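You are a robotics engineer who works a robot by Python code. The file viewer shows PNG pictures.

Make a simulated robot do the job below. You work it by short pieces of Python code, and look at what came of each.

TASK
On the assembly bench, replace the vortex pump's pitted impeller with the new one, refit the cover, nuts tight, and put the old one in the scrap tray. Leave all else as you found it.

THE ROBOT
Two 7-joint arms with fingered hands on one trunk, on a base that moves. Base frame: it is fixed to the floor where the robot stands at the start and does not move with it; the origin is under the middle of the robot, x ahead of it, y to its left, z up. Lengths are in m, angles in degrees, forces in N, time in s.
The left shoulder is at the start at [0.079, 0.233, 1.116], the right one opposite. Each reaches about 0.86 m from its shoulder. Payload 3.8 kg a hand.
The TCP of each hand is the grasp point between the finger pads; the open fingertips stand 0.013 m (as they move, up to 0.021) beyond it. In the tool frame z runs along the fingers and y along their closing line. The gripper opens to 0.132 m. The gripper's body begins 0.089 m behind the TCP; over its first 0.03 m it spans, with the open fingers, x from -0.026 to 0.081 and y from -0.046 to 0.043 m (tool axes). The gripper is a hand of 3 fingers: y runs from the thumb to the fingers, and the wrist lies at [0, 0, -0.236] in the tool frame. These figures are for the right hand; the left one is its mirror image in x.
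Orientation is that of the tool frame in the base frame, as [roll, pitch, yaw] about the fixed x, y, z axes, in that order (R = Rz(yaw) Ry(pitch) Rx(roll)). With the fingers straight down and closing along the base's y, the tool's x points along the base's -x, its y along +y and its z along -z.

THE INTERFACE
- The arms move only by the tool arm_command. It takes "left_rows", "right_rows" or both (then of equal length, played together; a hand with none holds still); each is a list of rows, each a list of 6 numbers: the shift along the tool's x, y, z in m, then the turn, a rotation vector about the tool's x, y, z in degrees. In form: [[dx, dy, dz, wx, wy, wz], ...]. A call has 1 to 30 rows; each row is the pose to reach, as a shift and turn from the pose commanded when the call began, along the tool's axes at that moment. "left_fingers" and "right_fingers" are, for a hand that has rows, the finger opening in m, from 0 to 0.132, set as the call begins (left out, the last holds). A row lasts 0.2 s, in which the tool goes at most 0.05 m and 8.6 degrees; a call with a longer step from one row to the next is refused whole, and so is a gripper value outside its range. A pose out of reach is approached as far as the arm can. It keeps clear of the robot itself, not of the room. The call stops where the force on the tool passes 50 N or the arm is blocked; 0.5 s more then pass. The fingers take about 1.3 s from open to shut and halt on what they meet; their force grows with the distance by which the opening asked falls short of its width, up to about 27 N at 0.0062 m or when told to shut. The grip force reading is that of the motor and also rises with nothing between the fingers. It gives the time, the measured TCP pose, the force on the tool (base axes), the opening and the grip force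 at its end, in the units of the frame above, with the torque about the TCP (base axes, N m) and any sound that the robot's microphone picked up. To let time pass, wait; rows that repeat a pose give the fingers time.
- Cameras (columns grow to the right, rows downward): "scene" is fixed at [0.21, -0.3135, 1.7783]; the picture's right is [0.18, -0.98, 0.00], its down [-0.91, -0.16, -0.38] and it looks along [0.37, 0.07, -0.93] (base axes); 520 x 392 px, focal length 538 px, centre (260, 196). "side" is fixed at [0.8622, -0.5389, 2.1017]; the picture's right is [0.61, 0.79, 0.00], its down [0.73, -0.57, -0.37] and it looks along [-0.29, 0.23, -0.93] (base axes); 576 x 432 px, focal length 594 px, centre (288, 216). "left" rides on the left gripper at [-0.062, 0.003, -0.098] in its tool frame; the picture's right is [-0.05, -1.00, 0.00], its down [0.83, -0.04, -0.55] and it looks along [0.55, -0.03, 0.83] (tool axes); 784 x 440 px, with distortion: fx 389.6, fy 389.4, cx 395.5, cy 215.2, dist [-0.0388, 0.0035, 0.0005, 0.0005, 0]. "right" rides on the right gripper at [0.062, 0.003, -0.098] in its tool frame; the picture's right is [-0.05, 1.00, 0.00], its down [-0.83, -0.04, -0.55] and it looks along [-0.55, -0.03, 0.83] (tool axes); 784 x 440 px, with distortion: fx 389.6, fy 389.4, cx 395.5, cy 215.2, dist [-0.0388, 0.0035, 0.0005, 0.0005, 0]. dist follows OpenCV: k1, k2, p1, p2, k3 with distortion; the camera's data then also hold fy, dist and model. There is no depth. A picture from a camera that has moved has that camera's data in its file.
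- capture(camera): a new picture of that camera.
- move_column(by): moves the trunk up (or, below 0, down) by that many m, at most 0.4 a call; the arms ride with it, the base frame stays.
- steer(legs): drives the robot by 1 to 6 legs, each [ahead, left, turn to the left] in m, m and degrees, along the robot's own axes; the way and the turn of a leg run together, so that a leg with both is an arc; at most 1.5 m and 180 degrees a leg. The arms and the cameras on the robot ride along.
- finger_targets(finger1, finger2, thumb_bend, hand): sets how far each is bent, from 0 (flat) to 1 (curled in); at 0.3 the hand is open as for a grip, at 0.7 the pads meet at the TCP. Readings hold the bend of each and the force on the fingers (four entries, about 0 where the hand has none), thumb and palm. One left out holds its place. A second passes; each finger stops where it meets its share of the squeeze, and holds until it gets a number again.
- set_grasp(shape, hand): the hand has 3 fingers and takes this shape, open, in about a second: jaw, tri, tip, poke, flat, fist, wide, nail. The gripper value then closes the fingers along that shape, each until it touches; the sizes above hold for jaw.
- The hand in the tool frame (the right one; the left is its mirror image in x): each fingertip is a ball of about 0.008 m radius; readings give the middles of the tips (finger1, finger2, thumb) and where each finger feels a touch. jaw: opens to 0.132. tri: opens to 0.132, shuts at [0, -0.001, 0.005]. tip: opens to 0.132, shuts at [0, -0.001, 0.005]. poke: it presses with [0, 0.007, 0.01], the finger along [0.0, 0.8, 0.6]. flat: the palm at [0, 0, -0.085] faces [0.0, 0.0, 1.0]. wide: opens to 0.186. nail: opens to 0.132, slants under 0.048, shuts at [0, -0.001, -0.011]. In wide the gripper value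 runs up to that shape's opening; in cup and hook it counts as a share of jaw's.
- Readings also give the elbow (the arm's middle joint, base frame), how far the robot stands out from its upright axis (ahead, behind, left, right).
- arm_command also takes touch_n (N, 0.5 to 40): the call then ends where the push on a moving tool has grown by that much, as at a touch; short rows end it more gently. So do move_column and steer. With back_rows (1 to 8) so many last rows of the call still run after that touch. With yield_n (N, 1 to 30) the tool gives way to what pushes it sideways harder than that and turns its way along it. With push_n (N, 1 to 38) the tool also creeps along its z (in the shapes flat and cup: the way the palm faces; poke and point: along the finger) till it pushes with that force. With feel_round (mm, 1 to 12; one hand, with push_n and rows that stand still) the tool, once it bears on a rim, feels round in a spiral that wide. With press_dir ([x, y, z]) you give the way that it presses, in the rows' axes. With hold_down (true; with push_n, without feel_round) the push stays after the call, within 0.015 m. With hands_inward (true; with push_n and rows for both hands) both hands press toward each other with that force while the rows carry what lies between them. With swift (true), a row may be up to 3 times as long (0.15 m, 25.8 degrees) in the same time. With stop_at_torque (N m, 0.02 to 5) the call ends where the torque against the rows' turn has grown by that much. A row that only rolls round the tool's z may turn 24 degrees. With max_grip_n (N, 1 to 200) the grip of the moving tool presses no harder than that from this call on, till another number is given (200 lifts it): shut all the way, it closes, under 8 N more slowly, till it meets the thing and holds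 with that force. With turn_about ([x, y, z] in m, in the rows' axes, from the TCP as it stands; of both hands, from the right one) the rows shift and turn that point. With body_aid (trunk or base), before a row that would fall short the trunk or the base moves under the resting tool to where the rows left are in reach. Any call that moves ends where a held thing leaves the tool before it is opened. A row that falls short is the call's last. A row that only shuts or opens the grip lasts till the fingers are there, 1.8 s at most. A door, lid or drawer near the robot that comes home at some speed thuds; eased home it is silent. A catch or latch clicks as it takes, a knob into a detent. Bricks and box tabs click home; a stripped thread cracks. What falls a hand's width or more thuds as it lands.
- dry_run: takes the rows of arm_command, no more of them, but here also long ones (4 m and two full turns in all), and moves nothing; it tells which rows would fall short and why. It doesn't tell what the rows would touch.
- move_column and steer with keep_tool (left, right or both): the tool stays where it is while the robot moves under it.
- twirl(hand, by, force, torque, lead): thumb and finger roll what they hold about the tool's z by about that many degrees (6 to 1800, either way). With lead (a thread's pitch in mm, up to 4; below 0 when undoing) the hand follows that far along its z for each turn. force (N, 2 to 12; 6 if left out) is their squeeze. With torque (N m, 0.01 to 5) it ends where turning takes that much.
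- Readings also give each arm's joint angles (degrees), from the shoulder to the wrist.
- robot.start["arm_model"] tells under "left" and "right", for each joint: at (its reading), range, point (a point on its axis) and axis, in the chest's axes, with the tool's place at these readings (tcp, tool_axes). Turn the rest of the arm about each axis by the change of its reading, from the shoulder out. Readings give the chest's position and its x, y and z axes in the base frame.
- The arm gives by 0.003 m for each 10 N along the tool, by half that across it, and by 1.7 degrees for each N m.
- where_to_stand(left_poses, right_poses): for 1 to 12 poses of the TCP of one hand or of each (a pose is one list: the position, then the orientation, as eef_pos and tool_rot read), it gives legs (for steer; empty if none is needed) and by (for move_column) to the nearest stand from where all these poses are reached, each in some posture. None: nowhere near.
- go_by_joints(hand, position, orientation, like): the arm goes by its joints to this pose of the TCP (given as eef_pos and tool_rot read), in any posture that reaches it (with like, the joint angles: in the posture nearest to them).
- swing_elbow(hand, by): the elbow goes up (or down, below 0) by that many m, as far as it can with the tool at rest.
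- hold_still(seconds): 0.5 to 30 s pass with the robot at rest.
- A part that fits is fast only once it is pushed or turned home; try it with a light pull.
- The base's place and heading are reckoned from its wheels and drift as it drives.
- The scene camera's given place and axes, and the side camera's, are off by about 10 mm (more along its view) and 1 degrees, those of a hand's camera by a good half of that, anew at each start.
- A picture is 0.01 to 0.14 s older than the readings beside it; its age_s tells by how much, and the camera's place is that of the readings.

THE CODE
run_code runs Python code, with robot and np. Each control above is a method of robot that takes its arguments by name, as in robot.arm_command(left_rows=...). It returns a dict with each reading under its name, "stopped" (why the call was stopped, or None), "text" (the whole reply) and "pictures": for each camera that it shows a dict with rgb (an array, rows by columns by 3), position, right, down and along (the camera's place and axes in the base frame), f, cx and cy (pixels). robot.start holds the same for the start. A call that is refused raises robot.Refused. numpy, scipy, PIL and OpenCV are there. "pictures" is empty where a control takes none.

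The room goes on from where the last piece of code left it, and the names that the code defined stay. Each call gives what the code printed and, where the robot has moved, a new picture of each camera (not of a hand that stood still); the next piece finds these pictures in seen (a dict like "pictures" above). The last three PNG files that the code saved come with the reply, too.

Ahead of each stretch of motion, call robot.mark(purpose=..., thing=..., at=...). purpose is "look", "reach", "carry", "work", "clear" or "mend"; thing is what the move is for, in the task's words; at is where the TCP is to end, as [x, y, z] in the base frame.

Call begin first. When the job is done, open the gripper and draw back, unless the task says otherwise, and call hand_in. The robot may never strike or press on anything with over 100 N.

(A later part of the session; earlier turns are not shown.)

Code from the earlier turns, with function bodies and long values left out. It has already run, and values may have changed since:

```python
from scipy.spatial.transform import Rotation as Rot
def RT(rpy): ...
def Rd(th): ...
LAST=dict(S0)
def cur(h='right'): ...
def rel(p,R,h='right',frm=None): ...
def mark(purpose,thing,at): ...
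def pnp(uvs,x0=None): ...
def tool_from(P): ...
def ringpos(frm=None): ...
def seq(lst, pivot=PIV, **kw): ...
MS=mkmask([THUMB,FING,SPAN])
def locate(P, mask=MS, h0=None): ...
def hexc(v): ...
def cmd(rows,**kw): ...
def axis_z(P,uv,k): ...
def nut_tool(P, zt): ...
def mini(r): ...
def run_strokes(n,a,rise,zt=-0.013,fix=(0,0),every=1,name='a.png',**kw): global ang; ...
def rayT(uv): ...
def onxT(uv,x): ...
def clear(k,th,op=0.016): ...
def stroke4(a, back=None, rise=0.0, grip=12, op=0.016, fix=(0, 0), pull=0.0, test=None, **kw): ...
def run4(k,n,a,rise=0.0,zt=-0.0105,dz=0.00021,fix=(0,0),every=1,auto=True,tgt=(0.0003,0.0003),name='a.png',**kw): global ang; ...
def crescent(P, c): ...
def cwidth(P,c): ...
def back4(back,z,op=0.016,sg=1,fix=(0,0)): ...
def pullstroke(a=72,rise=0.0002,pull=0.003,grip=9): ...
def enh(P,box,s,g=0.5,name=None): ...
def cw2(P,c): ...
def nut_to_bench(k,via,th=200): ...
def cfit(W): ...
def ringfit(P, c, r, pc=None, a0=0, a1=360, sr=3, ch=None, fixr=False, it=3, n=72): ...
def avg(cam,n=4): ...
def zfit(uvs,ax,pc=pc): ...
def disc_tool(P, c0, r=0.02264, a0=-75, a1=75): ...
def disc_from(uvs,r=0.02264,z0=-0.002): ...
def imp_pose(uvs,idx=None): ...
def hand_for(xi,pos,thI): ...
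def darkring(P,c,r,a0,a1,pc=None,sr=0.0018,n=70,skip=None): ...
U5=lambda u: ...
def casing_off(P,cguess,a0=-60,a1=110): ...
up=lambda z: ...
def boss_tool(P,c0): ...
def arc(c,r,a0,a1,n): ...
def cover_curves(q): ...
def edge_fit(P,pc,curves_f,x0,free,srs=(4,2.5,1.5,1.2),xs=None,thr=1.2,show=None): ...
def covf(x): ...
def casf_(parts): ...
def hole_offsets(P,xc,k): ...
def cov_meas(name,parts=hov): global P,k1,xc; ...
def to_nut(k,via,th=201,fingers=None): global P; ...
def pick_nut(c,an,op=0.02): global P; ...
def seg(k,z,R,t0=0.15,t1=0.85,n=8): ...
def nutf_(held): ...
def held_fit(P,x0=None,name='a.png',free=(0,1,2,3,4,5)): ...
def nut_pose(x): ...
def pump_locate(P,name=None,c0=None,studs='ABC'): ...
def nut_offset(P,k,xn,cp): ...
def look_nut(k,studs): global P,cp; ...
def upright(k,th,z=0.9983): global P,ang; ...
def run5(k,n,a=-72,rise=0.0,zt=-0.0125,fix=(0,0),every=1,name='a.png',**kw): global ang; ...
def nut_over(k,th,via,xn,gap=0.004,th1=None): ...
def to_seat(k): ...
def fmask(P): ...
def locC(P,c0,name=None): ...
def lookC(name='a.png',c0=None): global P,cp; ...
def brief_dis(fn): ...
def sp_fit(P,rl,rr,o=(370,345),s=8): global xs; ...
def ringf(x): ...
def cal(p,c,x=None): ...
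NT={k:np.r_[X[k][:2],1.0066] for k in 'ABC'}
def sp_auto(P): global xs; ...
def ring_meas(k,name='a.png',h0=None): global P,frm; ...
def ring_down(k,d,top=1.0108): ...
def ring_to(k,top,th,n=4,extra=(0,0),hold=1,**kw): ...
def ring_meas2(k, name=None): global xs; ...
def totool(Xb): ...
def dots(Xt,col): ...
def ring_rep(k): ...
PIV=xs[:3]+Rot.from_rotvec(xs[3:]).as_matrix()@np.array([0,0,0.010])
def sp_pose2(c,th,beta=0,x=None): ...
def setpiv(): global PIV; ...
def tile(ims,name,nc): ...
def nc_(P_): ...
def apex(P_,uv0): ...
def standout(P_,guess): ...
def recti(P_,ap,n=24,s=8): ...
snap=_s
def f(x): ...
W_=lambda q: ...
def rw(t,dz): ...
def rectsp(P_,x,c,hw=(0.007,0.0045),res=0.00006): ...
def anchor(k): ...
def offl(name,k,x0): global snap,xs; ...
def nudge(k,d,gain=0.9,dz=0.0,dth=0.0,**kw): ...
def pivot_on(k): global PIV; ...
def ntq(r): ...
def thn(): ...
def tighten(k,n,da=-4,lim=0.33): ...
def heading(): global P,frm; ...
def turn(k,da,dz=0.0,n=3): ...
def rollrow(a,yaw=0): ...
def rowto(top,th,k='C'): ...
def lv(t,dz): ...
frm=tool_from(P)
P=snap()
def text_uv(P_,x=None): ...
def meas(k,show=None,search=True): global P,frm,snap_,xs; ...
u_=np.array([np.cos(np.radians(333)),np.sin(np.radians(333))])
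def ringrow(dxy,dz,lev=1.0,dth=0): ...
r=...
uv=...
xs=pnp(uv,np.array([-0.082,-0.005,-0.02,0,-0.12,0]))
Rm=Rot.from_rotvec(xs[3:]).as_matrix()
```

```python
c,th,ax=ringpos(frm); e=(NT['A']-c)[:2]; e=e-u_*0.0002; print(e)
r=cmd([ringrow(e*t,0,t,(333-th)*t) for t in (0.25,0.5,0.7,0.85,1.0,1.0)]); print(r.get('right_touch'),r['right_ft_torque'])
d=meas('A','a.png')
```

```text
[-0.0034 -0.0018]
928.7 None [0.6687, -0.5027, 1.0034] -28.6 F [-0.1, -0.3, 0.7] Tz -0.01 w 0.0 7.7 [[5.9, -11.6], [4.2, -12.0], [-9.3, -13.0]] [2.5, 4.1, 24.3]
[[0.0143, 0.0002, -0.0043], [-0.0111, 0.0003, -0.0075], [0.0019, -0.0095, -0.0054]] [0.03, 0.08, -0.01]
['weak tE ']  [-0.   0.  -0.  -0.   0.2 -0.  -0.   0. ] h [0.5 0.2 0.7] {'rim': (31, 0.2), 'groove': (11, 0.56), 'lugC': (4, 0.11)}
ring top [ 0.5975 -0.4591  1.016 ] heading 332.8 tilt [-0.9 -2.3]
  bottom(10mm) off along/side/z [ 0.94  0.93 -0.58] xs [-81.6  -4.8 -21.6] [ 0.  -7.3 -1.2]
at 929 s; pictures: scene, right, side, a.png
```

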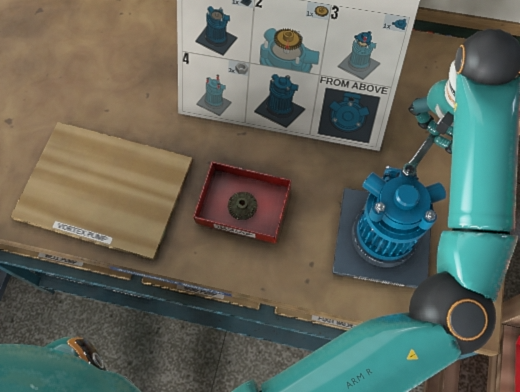

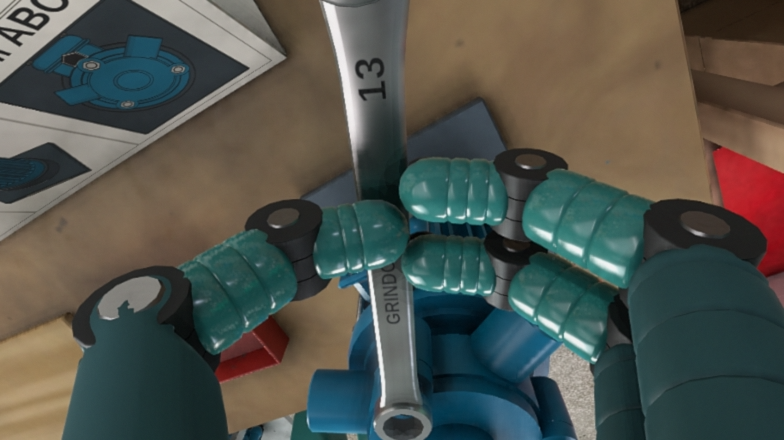

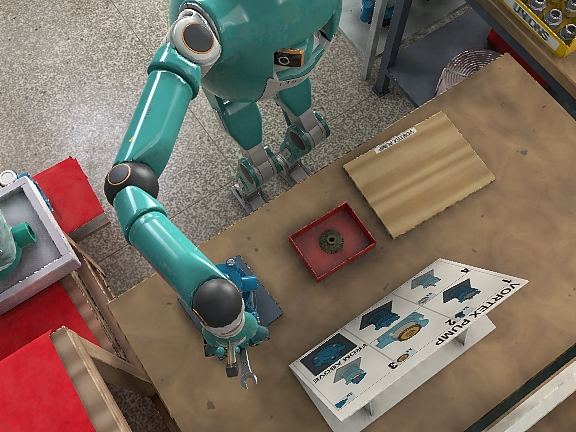

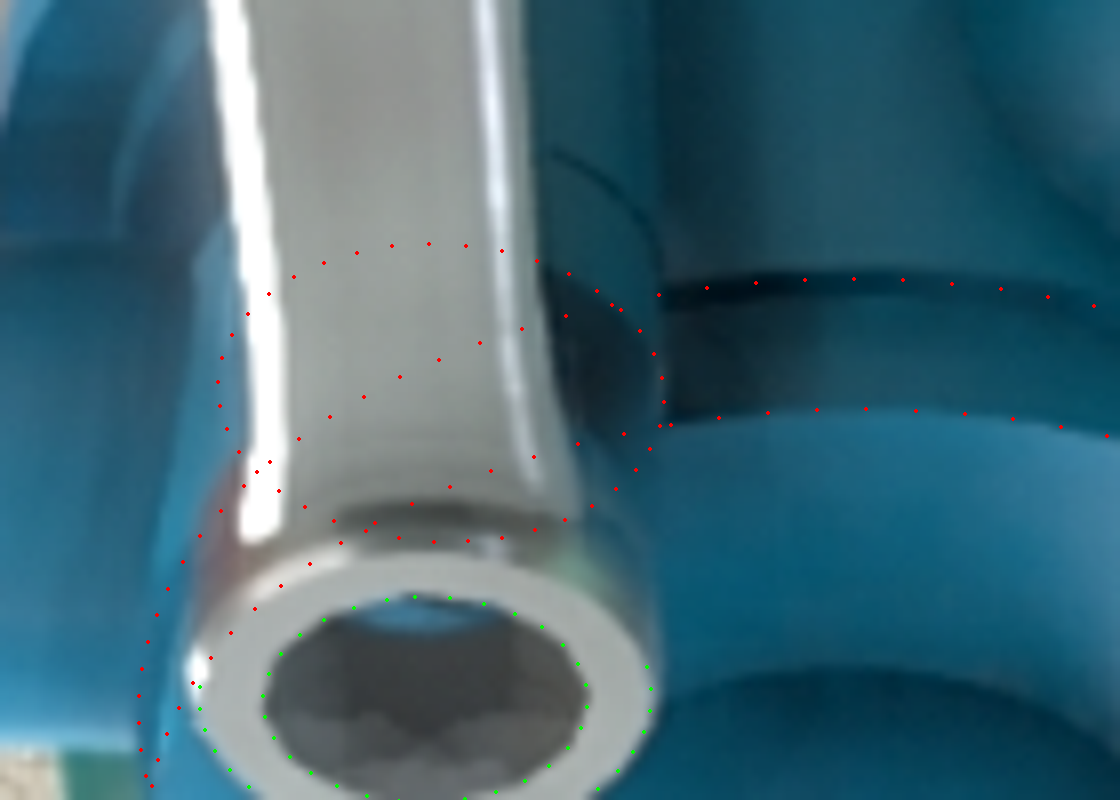

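```python
v_=np.array([u_[1],-u_[0]]); print(Rd(333)[:2,1],v_)
e=v_*0.0011+u_*0.0003
r=cmd([ringrow(e*t,0,0.5*t) for t in (0.35,0.7,1.0,1.0)]); print(r.get('right_touch'),r['right_ft_torque'])
d=meas('A','a.png')
```

```text
[-0.454 -0.891] [-0.454 -0.891]
929.5 None [0.6682, -0.504, 1.0039] -28.5 F [0.7, 0.6, 1.1] Tz 0.02 w 0.0 7.9 [[5.9, -11.6], [4.2, -12.0], [-9.3, -13.0]] [2.2, 3.3, 23.3]
[[0.0156, 0.0005, -0.0032], [-0.0113, 0.0003, -0.0073], [0.0024, -0.0093, -0.005]] [0.05, 0.08, 0.02]
['weak tE ']  [-0.   0.  -0.  -0.   0.2 -0.  -0.   0. ] h [-0.6 -0.4 -0.8] {'rim': (32, 0.2), 'groove': (11, 0.56), 'lugA': (4, 2.4), 'lugC': (4, 0.03)}
ring top [ 0.5989 -0.4595  1.0167] heading 332.7 tilt [-0.1 -1.3]
  bottom(10mm) off along/side/z [-0.59  1.    0.11] xs [-81.7  -5.5 -21.1] [-0.2 -6.8 -0.9]
at 930 s; pictures: scene, side, a.png
```

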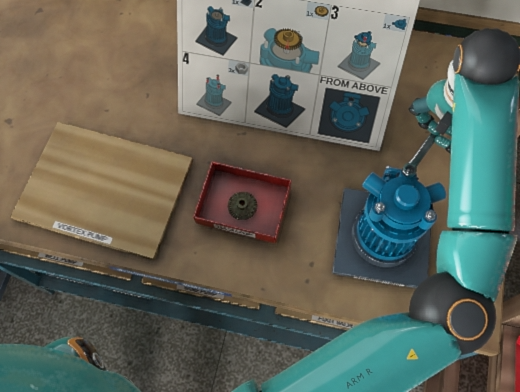

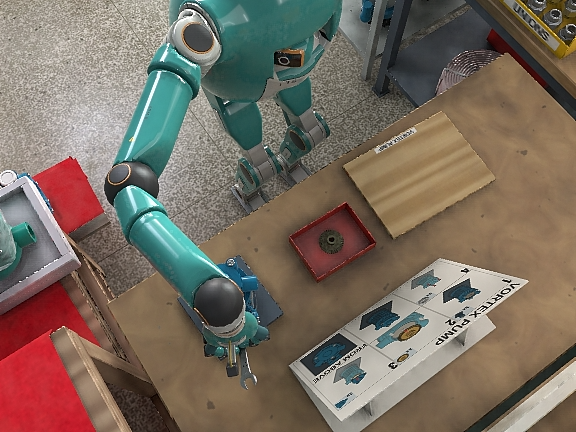

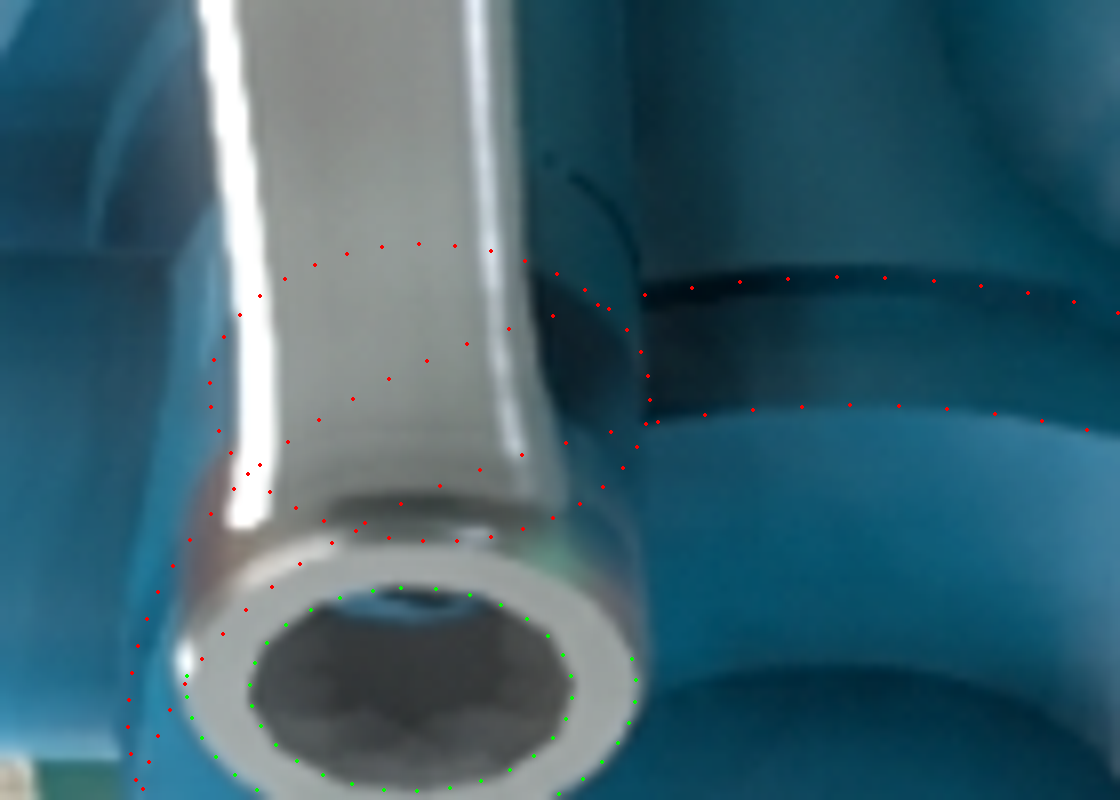

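```python
e=v_*0.0009+u_*0.0005
r=cmd([ringrow(e*t,0,0.0) for t in (0.35,0.7,1.0,1.0)]); print(r.get('right_touch'),r['right_ft_torque'])
d=meas('A','a.png')
```

```text
930.4 None [0.6685, -0.5038, 1.0041] -28.6 F [-0.8, -0.1, -0.9] Tz -0.01 w 0.0 7.6 [[5.9, -11.6], [5.8, -10.8], [-9.1, -12.4]] [2.4, 2.7, 12.8]
[[0.0165, -0.0006, -0.0054], [-0.01, 0.0001, -0.0059], [0.0021, -0.0081, -0.0044]] [-0.02, 0.05, -0.01]
['weak tE ']  [-0.   0.  -0.  -0.   0.1 -0.  -0.   0. ] h [ 0.2  0.3 -0.2] {'rim': (32, 0.16), 'groove': (11, 0.46), 'lugA': (3, 1.19), 'lugC': (5, 0.15)}
ring top [ 0.598  -0.4602  1.0109] heading 332.8 tilt [ 3.4 -0.6]
  bottom(10mm) off along/side/z [-0.74 -0.1  -5.66] xs [-82.5  -5.4 -16.2] [-0.8 -3.4 -1.2]
at 930 s; pictures: scene, side, a.png
```

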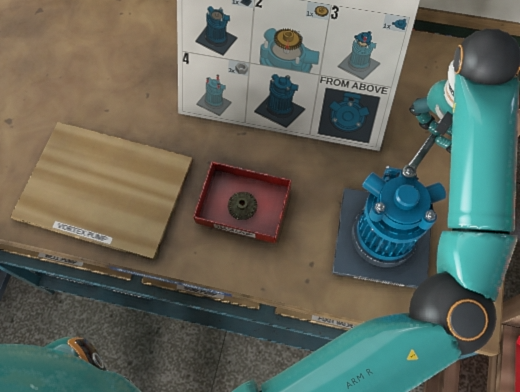

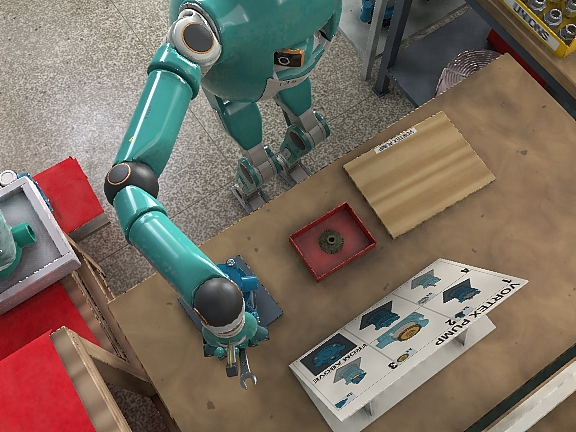

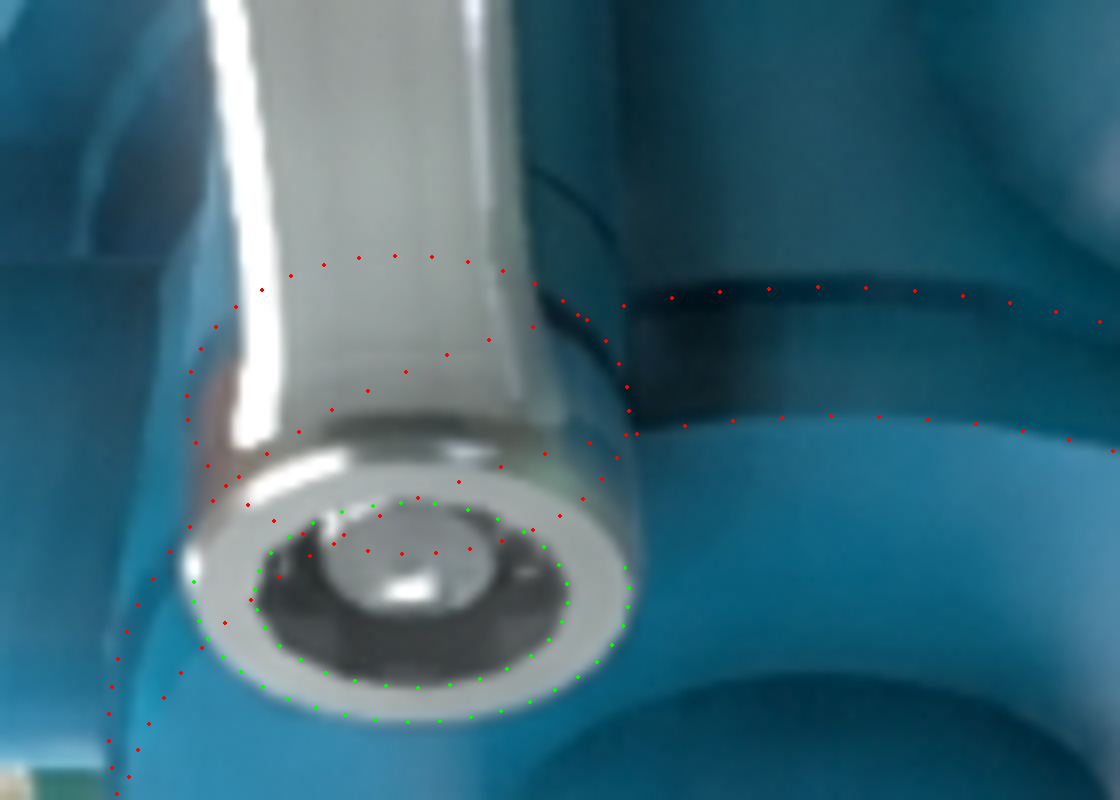

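```python
p,R=cur(); mark('work','tighten cover nut',np.r_[NT['A'][:2],p[2]]+RT([0,0,-48])@(p-np.r_[NT['A'][:2],p[2]]))
r=cmd([ringrow((0,0),0,0.4,-3),ringrow((0,0),0,0.8,-7),ringrow((0,0),0,0.8,-8)]); print(r.get('right_touch'),r['right_ft_torque'])
d=meas('A',None); pivot_on('A')
tighten('A',4,da=-6,lim=0.42)
d=meas('A','a.png'); enh(P,(280,60,520,340),4,0.8,'b.png')
```

```text
931.5 None [0.6613, -0.5143, 1.0002] -36.4 F [0.0, 0.8, -0.9] Tz -0.03 w 0.0 7.8 [[4.9, -11.5], [5.8, -10.8], [-9.1, -12.4]] [2.4, 2.5, 15.6]
[[0.0146, 0.0, -0.0046], [-0.0097, -0.0012, -0.005], [0.0014, -0.0093, -0.005]] [-0.01, 0.04, -0.03]
['weak tE ']  [-0.   0.  -0.  -0.   0.1 -0.  -0.   0. ] h [ 0.4  0.8 -0.1] {'rim': (30, 0.11), 'groove': (10, 0.75), 'lugA': (7, 0.96), 'lugC': (17, 0.19)}
ring top [ 0.5983 -0.4602  1.0104] heading 324.5 tilt [1.2 0. ]
  bottom(10mm) off along/side/z [-0.61 -0.06 -6.21] xs [-82.4  -6.4 -15.8] [-1.  -3.1 -0.7]
932.2 th 317.5 torque 0.13 F [1.2, 0.6, 0.0] w 0.0 7.9 [2.2, 2.6, 17.0] [-4.8, -5.7, -5.3]  []
933.2 th 311.6 torque 0.09 F [2.3, -0.6, 0.8] w 0.0 8.2 [2.2, 2.7, 20.7] [-4.4, -5.1, -4.6]  []
933.8 th 305.5 torque 0.24 F [3.2, -0.5, -0.3] w 0.0 8.2 [1.6, 2.9, 19.4] [-4.9, -6.5, -4.5]  []
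934.5 th 299.8 torque 0.21 F [2.5, 0.4, -0.7] w 0.0 7.8 [1.7, 2.6, 19.7] [-4.0, -5.3, -5.3]  []
['weak tE ']  [ 0.  -0.   0.   0.  -0.1  0.   0.  -0. ] h [-0.4 -0.4 -1.2] {'rim': (34, 0.27), 'groove': (9, 0.8), 'lugA': (10, 1.49), 'lugC': (5, 0.34)}
ring top [ 0.5989 -0.4605  1.0108] heading 301.1 tilt [ 0.8 -0.1]
  bottom(10mm) off along/side/z [-1.12  0.45 -5.76] xs [-82.4  -5.9 -15.8] [-0.6 -3.3 -1.3]
at 935 s; pictures: scene, right, side, a.png, b.png
```

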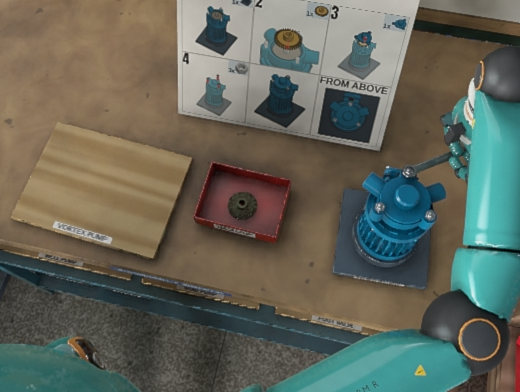

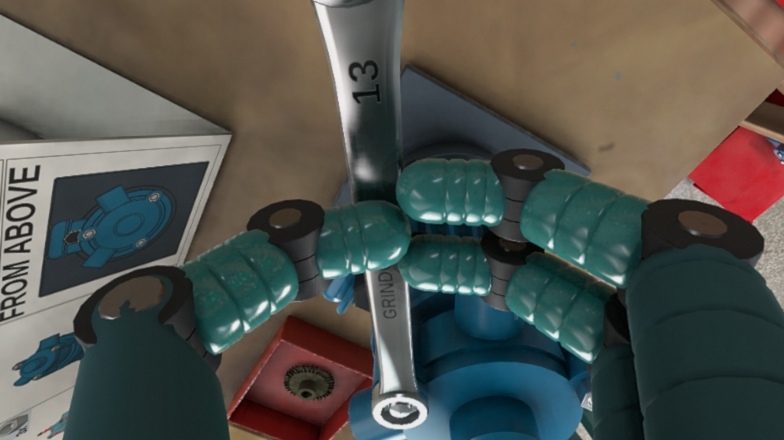

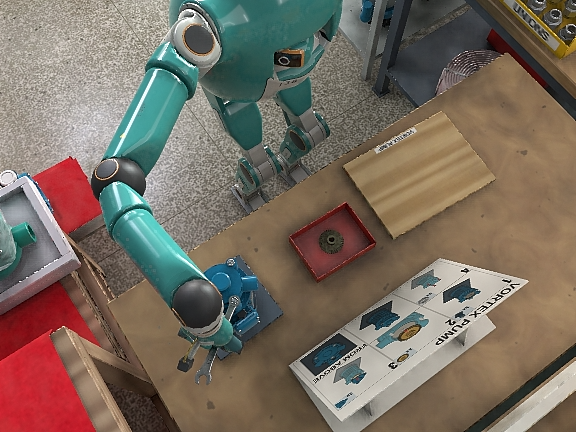

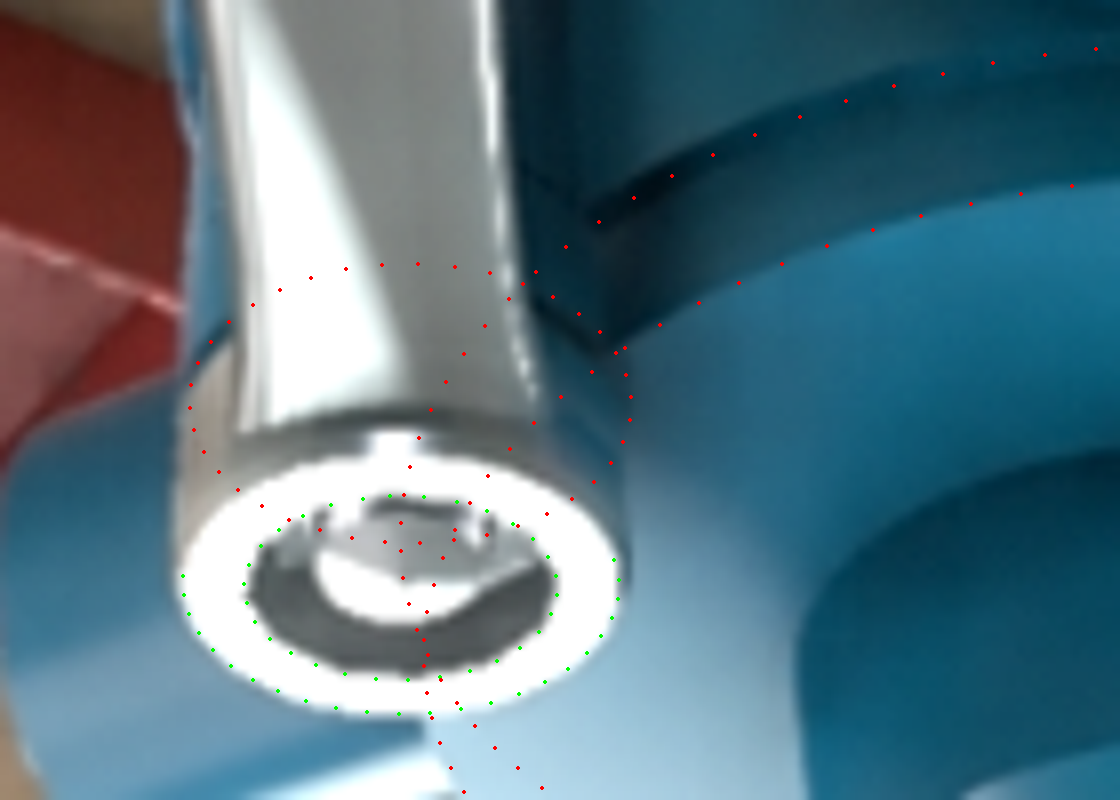

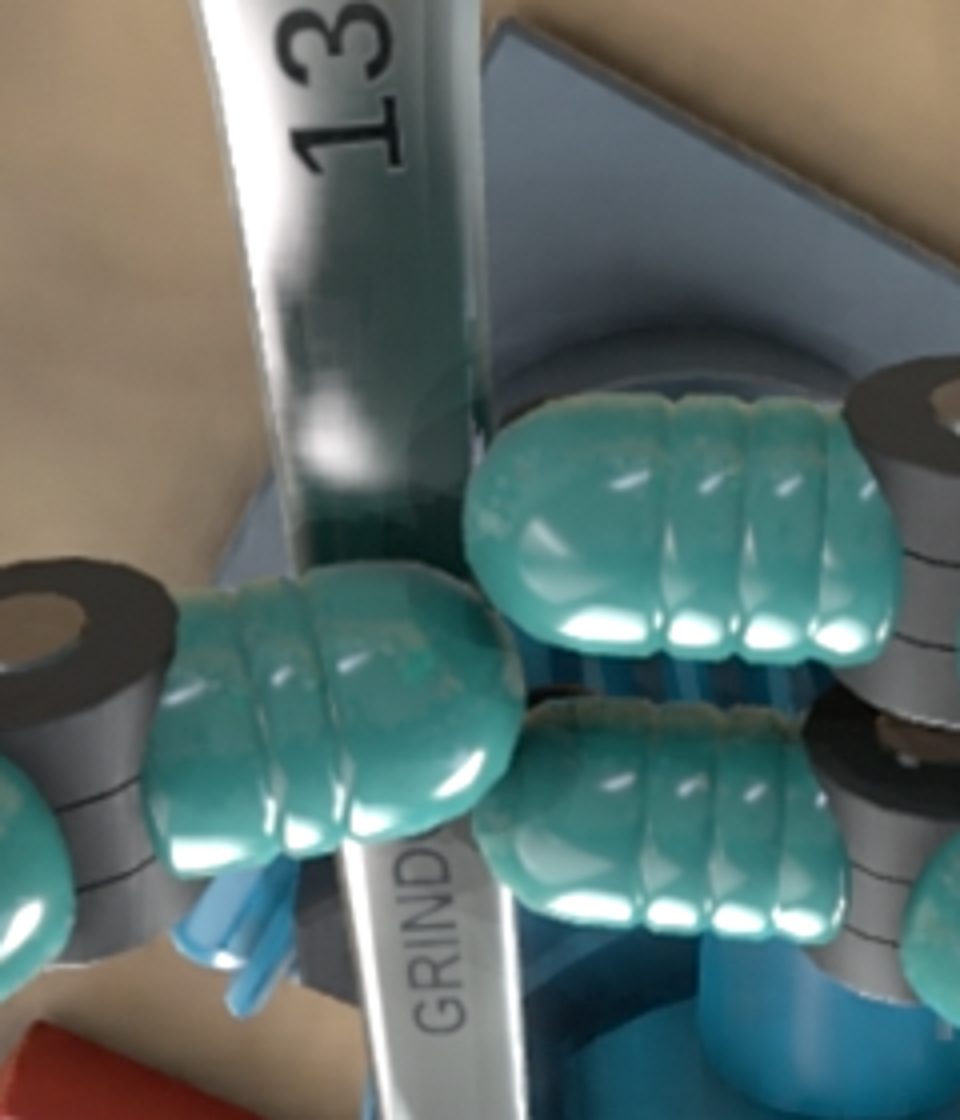

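```python
tighten('A',3,da=-6,lim=0.47)
d=meas('A',None); enh(P,(280,60,520,440),3,0.8,'b.png')
```

```text
935.2 th 294.0 torque 0.27 F [2.7, 1.9, -1.7] w 0.0 7.6 [1.4, 2.4, 19.8] [-5.5, -5.1, -5.1]  []
935.9 th 287.6 torque 0.34 F [3.9, 0.8, -0.6] w 0.0 8.4 [1.0, 2.8, 22.1] [-5.2, -5.4, -4.5]  []
936.6 th 281.7 torque 0.42 F [5.3, 0.0, -0.5] w 0.0 8.0 [0.9, 2.8, 24.8] [-4.9, -4.2, -5.0]  []
['weak tE ']  [-0.   0.  -0.  -0.   0.1 -0.  -0.   0. ] h [-0.7  0.8 -0.1] {'rim': (29, 0.09), 'groove': (3, 1.13), 'boss': (16, 0.09), 'lugA': (8, 1.24)}
ring top [ 0.5984 -0.4606  1.0106] heading 283.6 tilt [ 0.6 -0.1]
  bottom(10mm) off along/side/z [-0.88  0.25 -5.97] xs [-82.4  -5.5 -16. ] [-0.6 -3.7 -2. ]
at 937 s; pictures: scene, right, side, b.png
```

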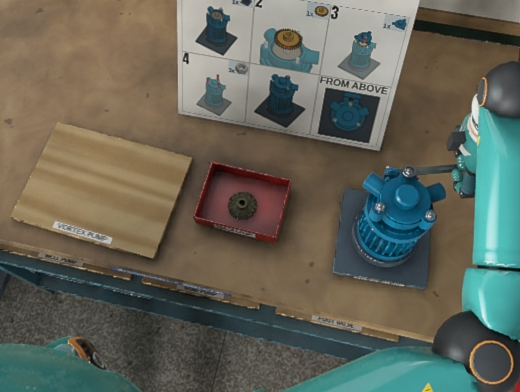

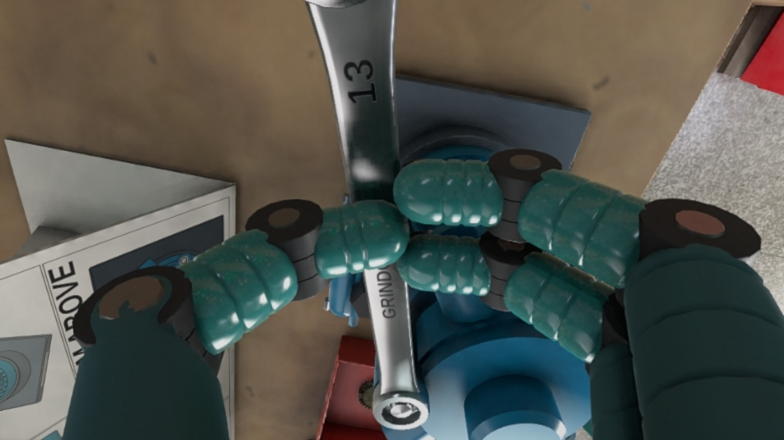

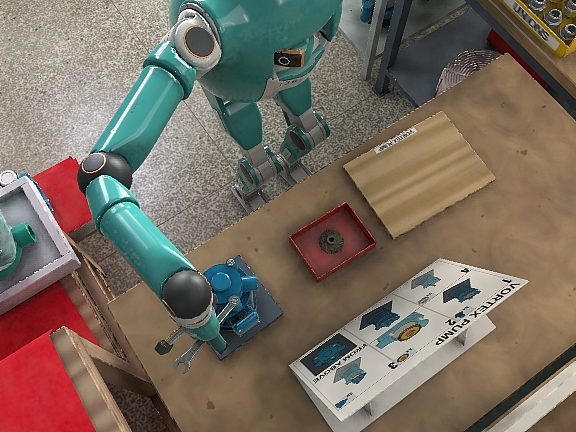

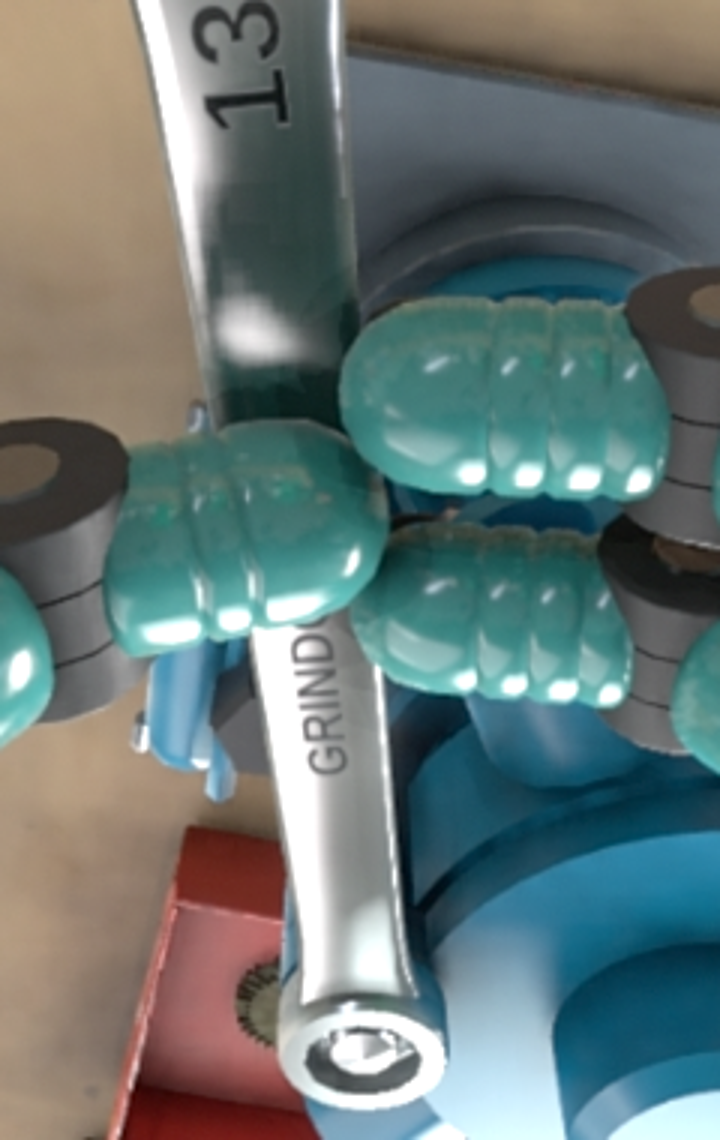

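```python
tighten('A',2,da=-3.8,lim=0.52)
d=meas('A',None); h_t=ringpos(frm)[1]
t=turn('A',5)
for i in range(4):
    t=turn('A',3)
    if t<-0.2: break
d=meas('A',None); print('heading tight',h_t,'now',ringpos(frm)[1]); enh(P,(280,60,520,440),3,0.8,'b.png')
```

```text
937.6 th 278.2 torque 0.48 F [5.1, -0.1, 1.0] w 0.0 7.6 [0.0, 1.8, 28.6] [None, -5.0, -3.5]  []
938.5 th 274.3 torque 0.61 F [6.7, 0.8, 0.6] w 0.0 8.2 [0.0, 1.7, 31.6] [None, -4.7, -4.3]  []
['weak t13', 'weak tE ']  [-0.   0.  -0.  -0.   0.1 -0.  -0.   0. ] h [-0.   0.2  0.4] {'rim': (23, 0.12), 'groove': (1, 0.54), 'boss': (23, 0.16), 'lugA': (6, 0.28)}
ring top [ 0.598  -0.4599  1.01  ] heading 278.1 tilt [ 0.1 -0.3]
  bottom(10mm) off along/side/z [-0.01  0.08 -6.58] xs [-82.2  -4.6 -15.3] [-0.5 -3.9 -3.9]
939.2 th 279.2 torque -0.03 F [-1.4, 2.0, -0.6] w 0.0 7.9 [0.0, 5.0, 28.8] [None, -4.7, -3.2] []
939.9 th 282.0 torque -0.05 F [-1.6, 2.3, 0.2] w 0.0 8.4 [0.0, 4.7, 24.5] [None, -5.1, -4.2] []
940.6 th 285.1 torque 0.00 F [-1.2, 1.5, -0.3] w 0.0 7.7 [0.1, 5.0, 24.4] [None, -4.7, -4.2] []
941.3 th 288.2 torque -0.21 F [-2.8, -0.3, -1.4] w 0.0 8.4 [0.0, 6.3, 25.3] [None, -5.2, -3.8] []
['weak t13', 'weak tE '] -2.5355 -3.8088] [ 0.  0. -0.  0.  0.  0.] h [-0.2  0.2 -0.9] {'rim': (40, 0.08), 'groove': (3, 0.64), 'boss': (10, 0.06), 'lugA': (9, 1.11)}
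ring top [ 0.5954 -0.4627  1.01  ] heading 292.0 tilt [ 1.7 -0.8]
  bottom(10mm) off along/side/z [-1.93 -3.3  -6.55] xs [-81.   -4.5 -15.3] [ 0.4 -2.5 -3.8]
heading tight 278.1 now 292.0
at 941 s; pictures: scene, right, side, b.png
```

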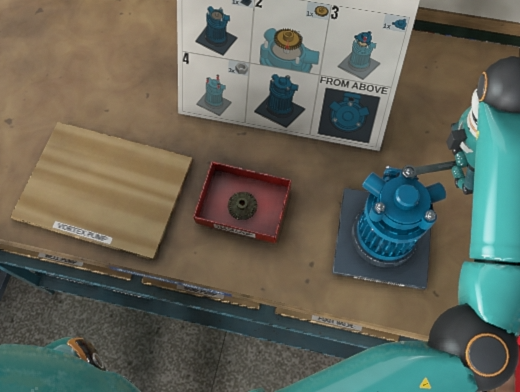

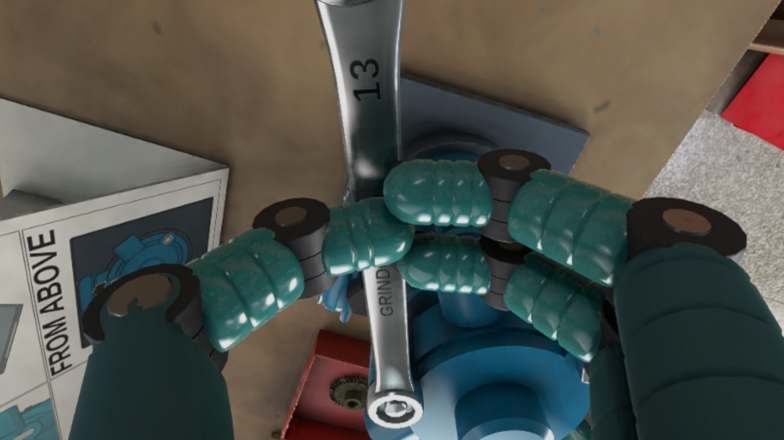

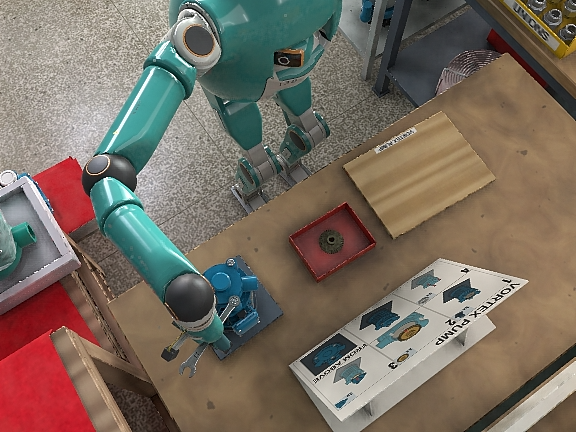

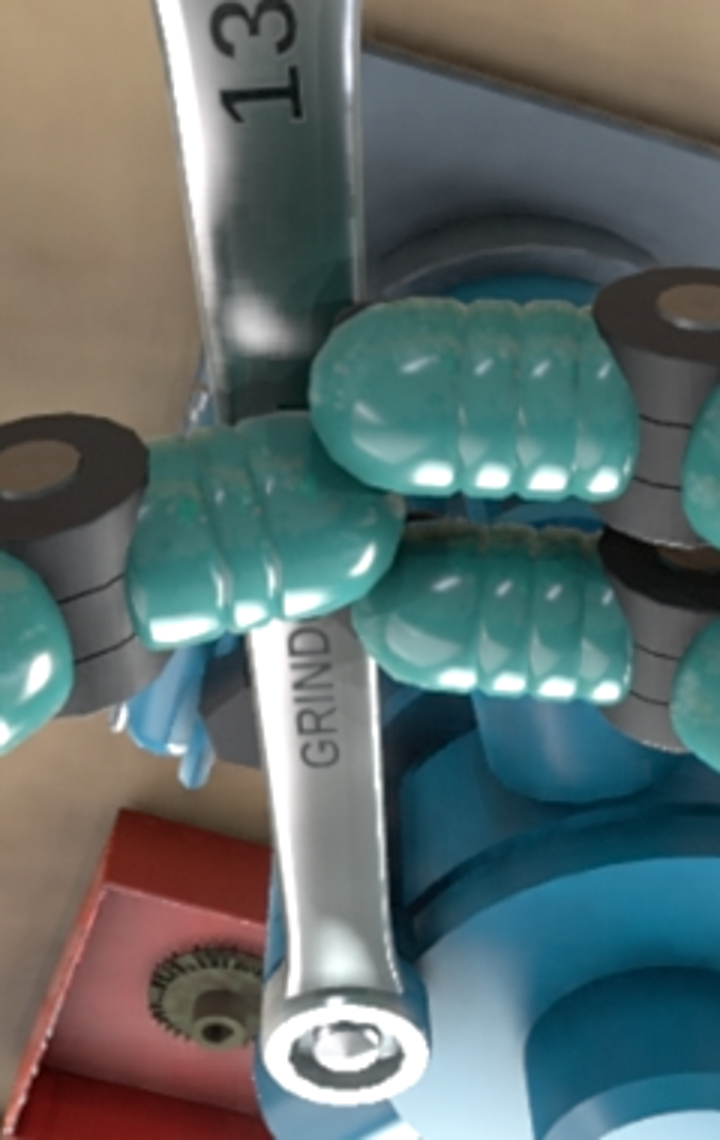

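```python
turn('A',-7.5); turn('A',-3.0); t=turn('A',-2.5)
P=snap(); enh(P,(280,60,520,440),3,0.8,'b.png')
```

```text
942.1 th 280.8 torque 0.01 F [-0.8, -0.2, 0.0] w 0.0 7.9 [0.0, 5.3, 23.6] [None, -4.9, -4.3] []
942.7 th 277.8 torque 0.17 F [1.3, 0.3, -0.1] w 0.0 7.6 [0.0, 4.6, 26.3] [None, -5.1, -3.9] []
943.4 th 275.5 torque 0.37 F [3.7, 1.4, 0.1] w 0.0 7.7 [0.0, 3.1, 30.2] [None, -3.6, -4.1] []
at 943 s; pictures: scene, right, side, b.png
```

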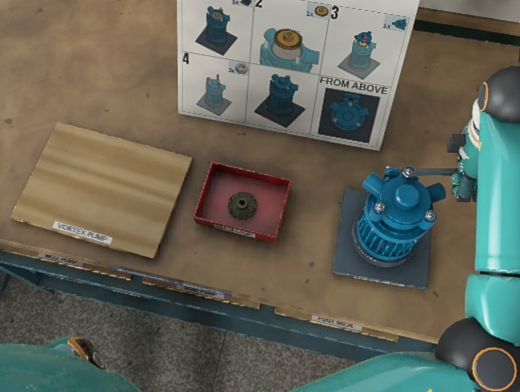

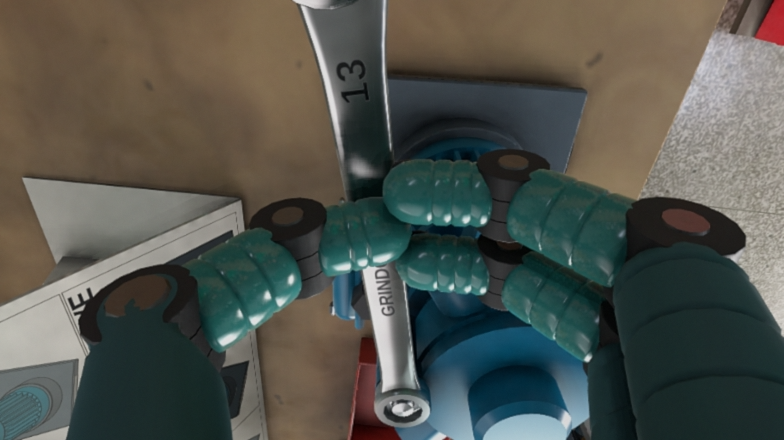

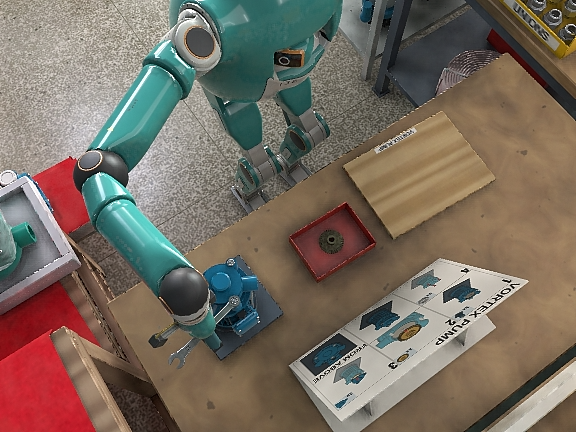

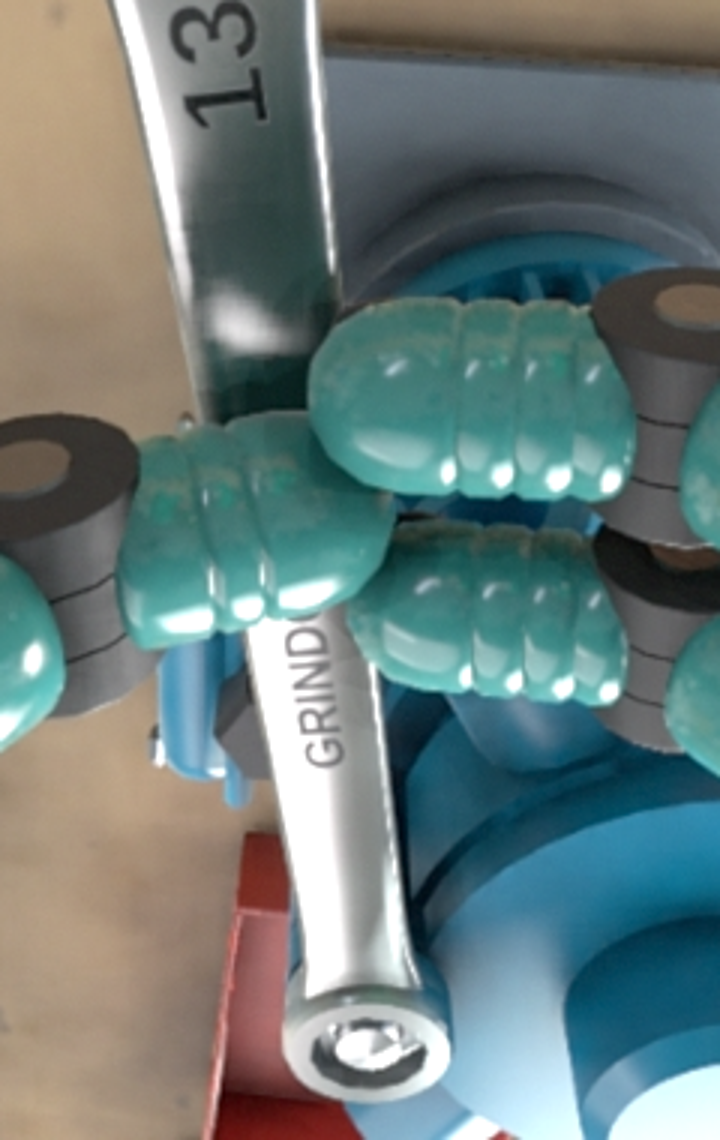

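```python
mark('clear','spanner off the tightened nut',cur()[0]+[0,0,0.012])
p,R=cur(); Rn=RT([0,0,7])@R; base=p+R@PIV-Rn@PIV
r=cmd([list(map(float,rel(base+[0,0,z],Rn))) for z in (0,0,0.002,0.0045,0.0045)]); print(r.get('right_touch'),r['right_ft_torque'])
P=snap(); P['rgb']=avg('right',3)['rgb']; enh(P,(330,50,430,340),4,0.8,'a.png'); enh(P,(360,380,440,440),12,0.8,'b.png')
```

```text
944.5 None [0.6102, -0.5435, 1.004] -78.0 F [-0.7, 3.7, -1.8] Tz 0.09 w 0.0 7.9 [[2.3, -12.2], [4.6, -10.2], [-7.2, -12.2]] [0.0, 5.1, 19.7]
[None, [-0.0135, -0.0013, -0.0037], [-0.0001, -0.0066, -0.0048]] [-0.07, -0.01, 0.09]
at 945 s; pictures: scene, right, side, a.png, b.png
```

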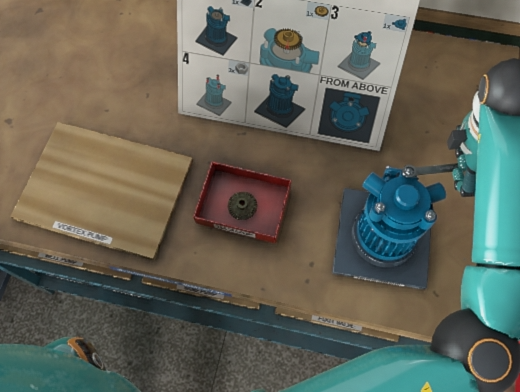

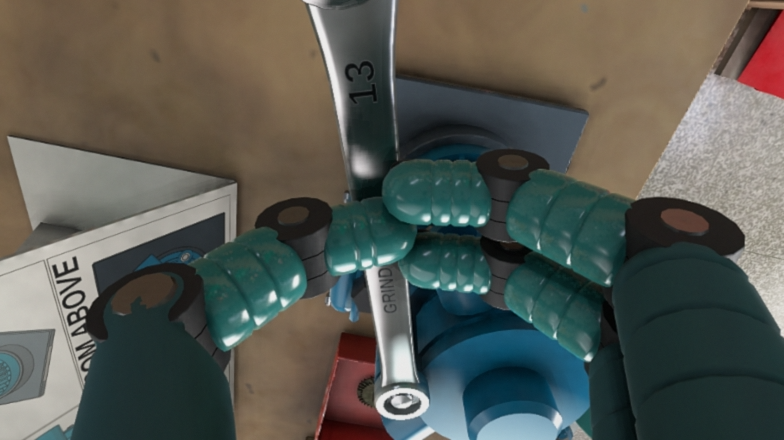

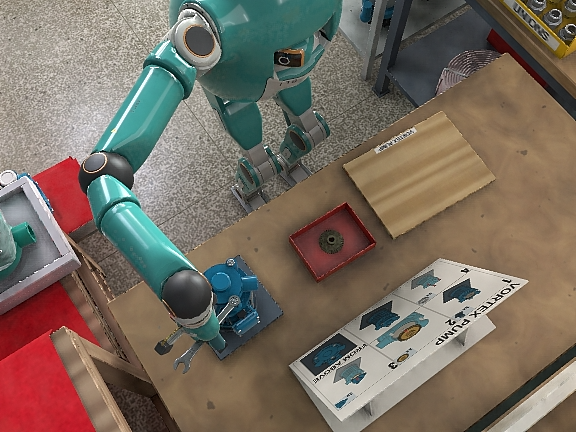

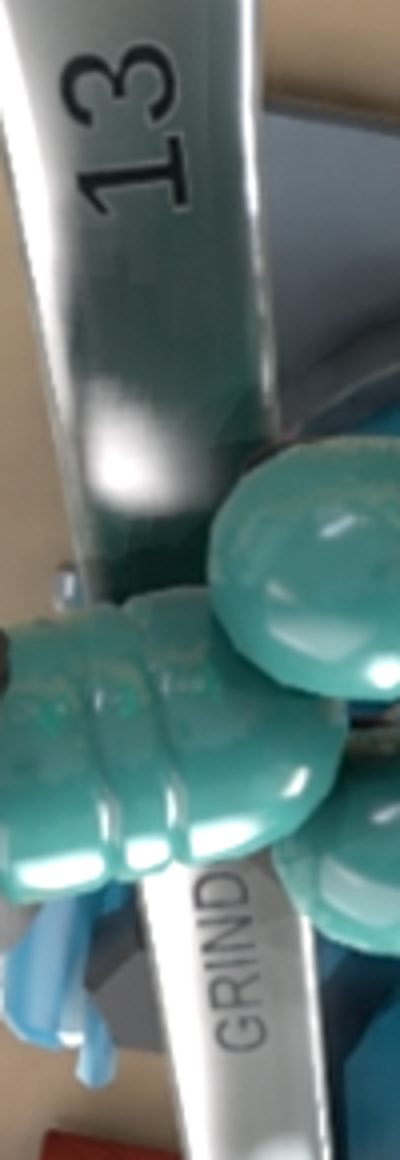

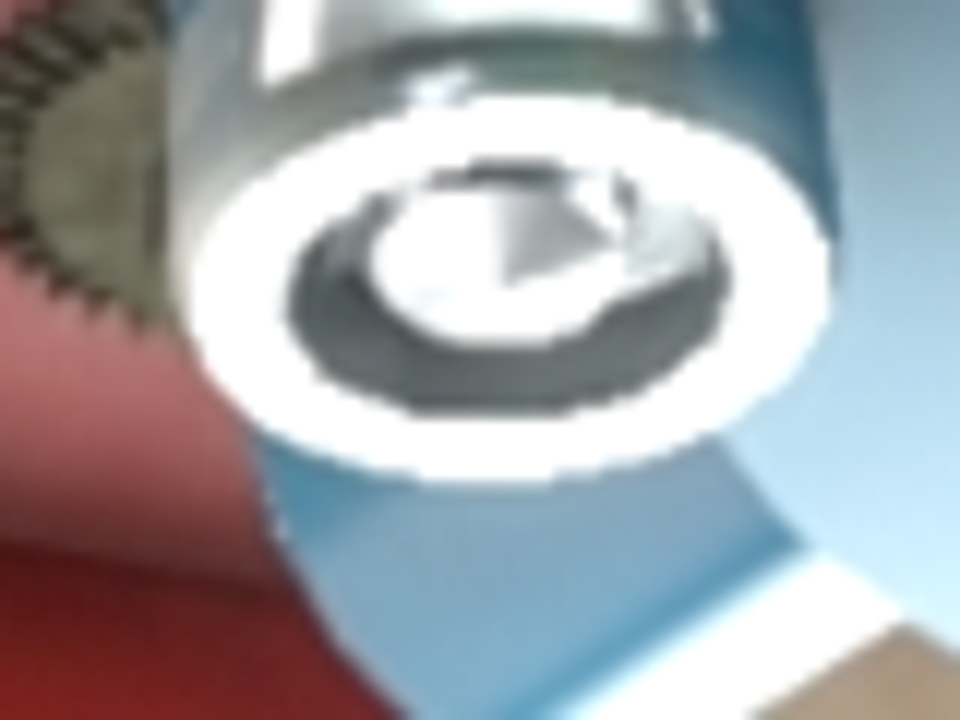

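```python
uv=dict(rl=np.array((360+286/12,380+302/12)),rr=np.array((360+735/12,380+275/12)),tG=np.array((330+241/4,50+1051/4)),t13=np.array((330+125/4,50+129/4)))
xs=pnp(uv,xs); locate(P,MS); frm=tool_from(P); print(ringpos(frm)); ring_rep('A')
e=np.array([-0.0004,0.0013,0])
r=seq([(e*0.6,0),(e,0),(e,0),(e,0)],pivot=PIV); print(r.get('right_touch'),r['right_finger forces'])
P=snap(); enh(P,(330,50,430,340),4,0.8,'a.png'); enh(P,(360,380,440,440),12,0.8,'b.png')
```

```text
pnp [-82.833   -4.9275 -11.7534] [ 1.0711 -1.5683 -2.0843] [-1.1  0.1  0.8 -0.1  0.8 -0.3 -0.2  0.2]
h [0.6 0.7 0.2] {'rim': (29, 0.09), 'groove': (1, 0.57), 'boss': (22, 0.21), 'lugA': (7, 1.11)}
(array([ 0.5976, -0.4602,  1.01  ]), 284.1, array([ 0.0403, -0.0377, -0.9985]))
  bottom(10mm) off along/side/z [-0.69 -0.16 -6.62] xs [-82.8  -4.9 -11.8] [ 1.1 -1.6 -2.1]
t 945.4 stop None | eef_pos=[0.6095, -0.5426, 1.0041] tool_rot=[-179.2, -4.2, -78.2] wrist_force=[-0.8, -2.1, 0.4] ft_torque=[-0.02, 0.03, 0.05] grip_width=0.0 grasp_force=8.5
    right joints allow a turn about the tool's z of: [180.0, -160.0]
[None, [-0.0134, -0.0009, -0.0033], [0.0001, -0.0071, -0.0049]] [0.0, 4.5, 0.0, 0.0, 18.9, 0.0]
at 945 s; pictures: scene, side, a.png, b.png
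```

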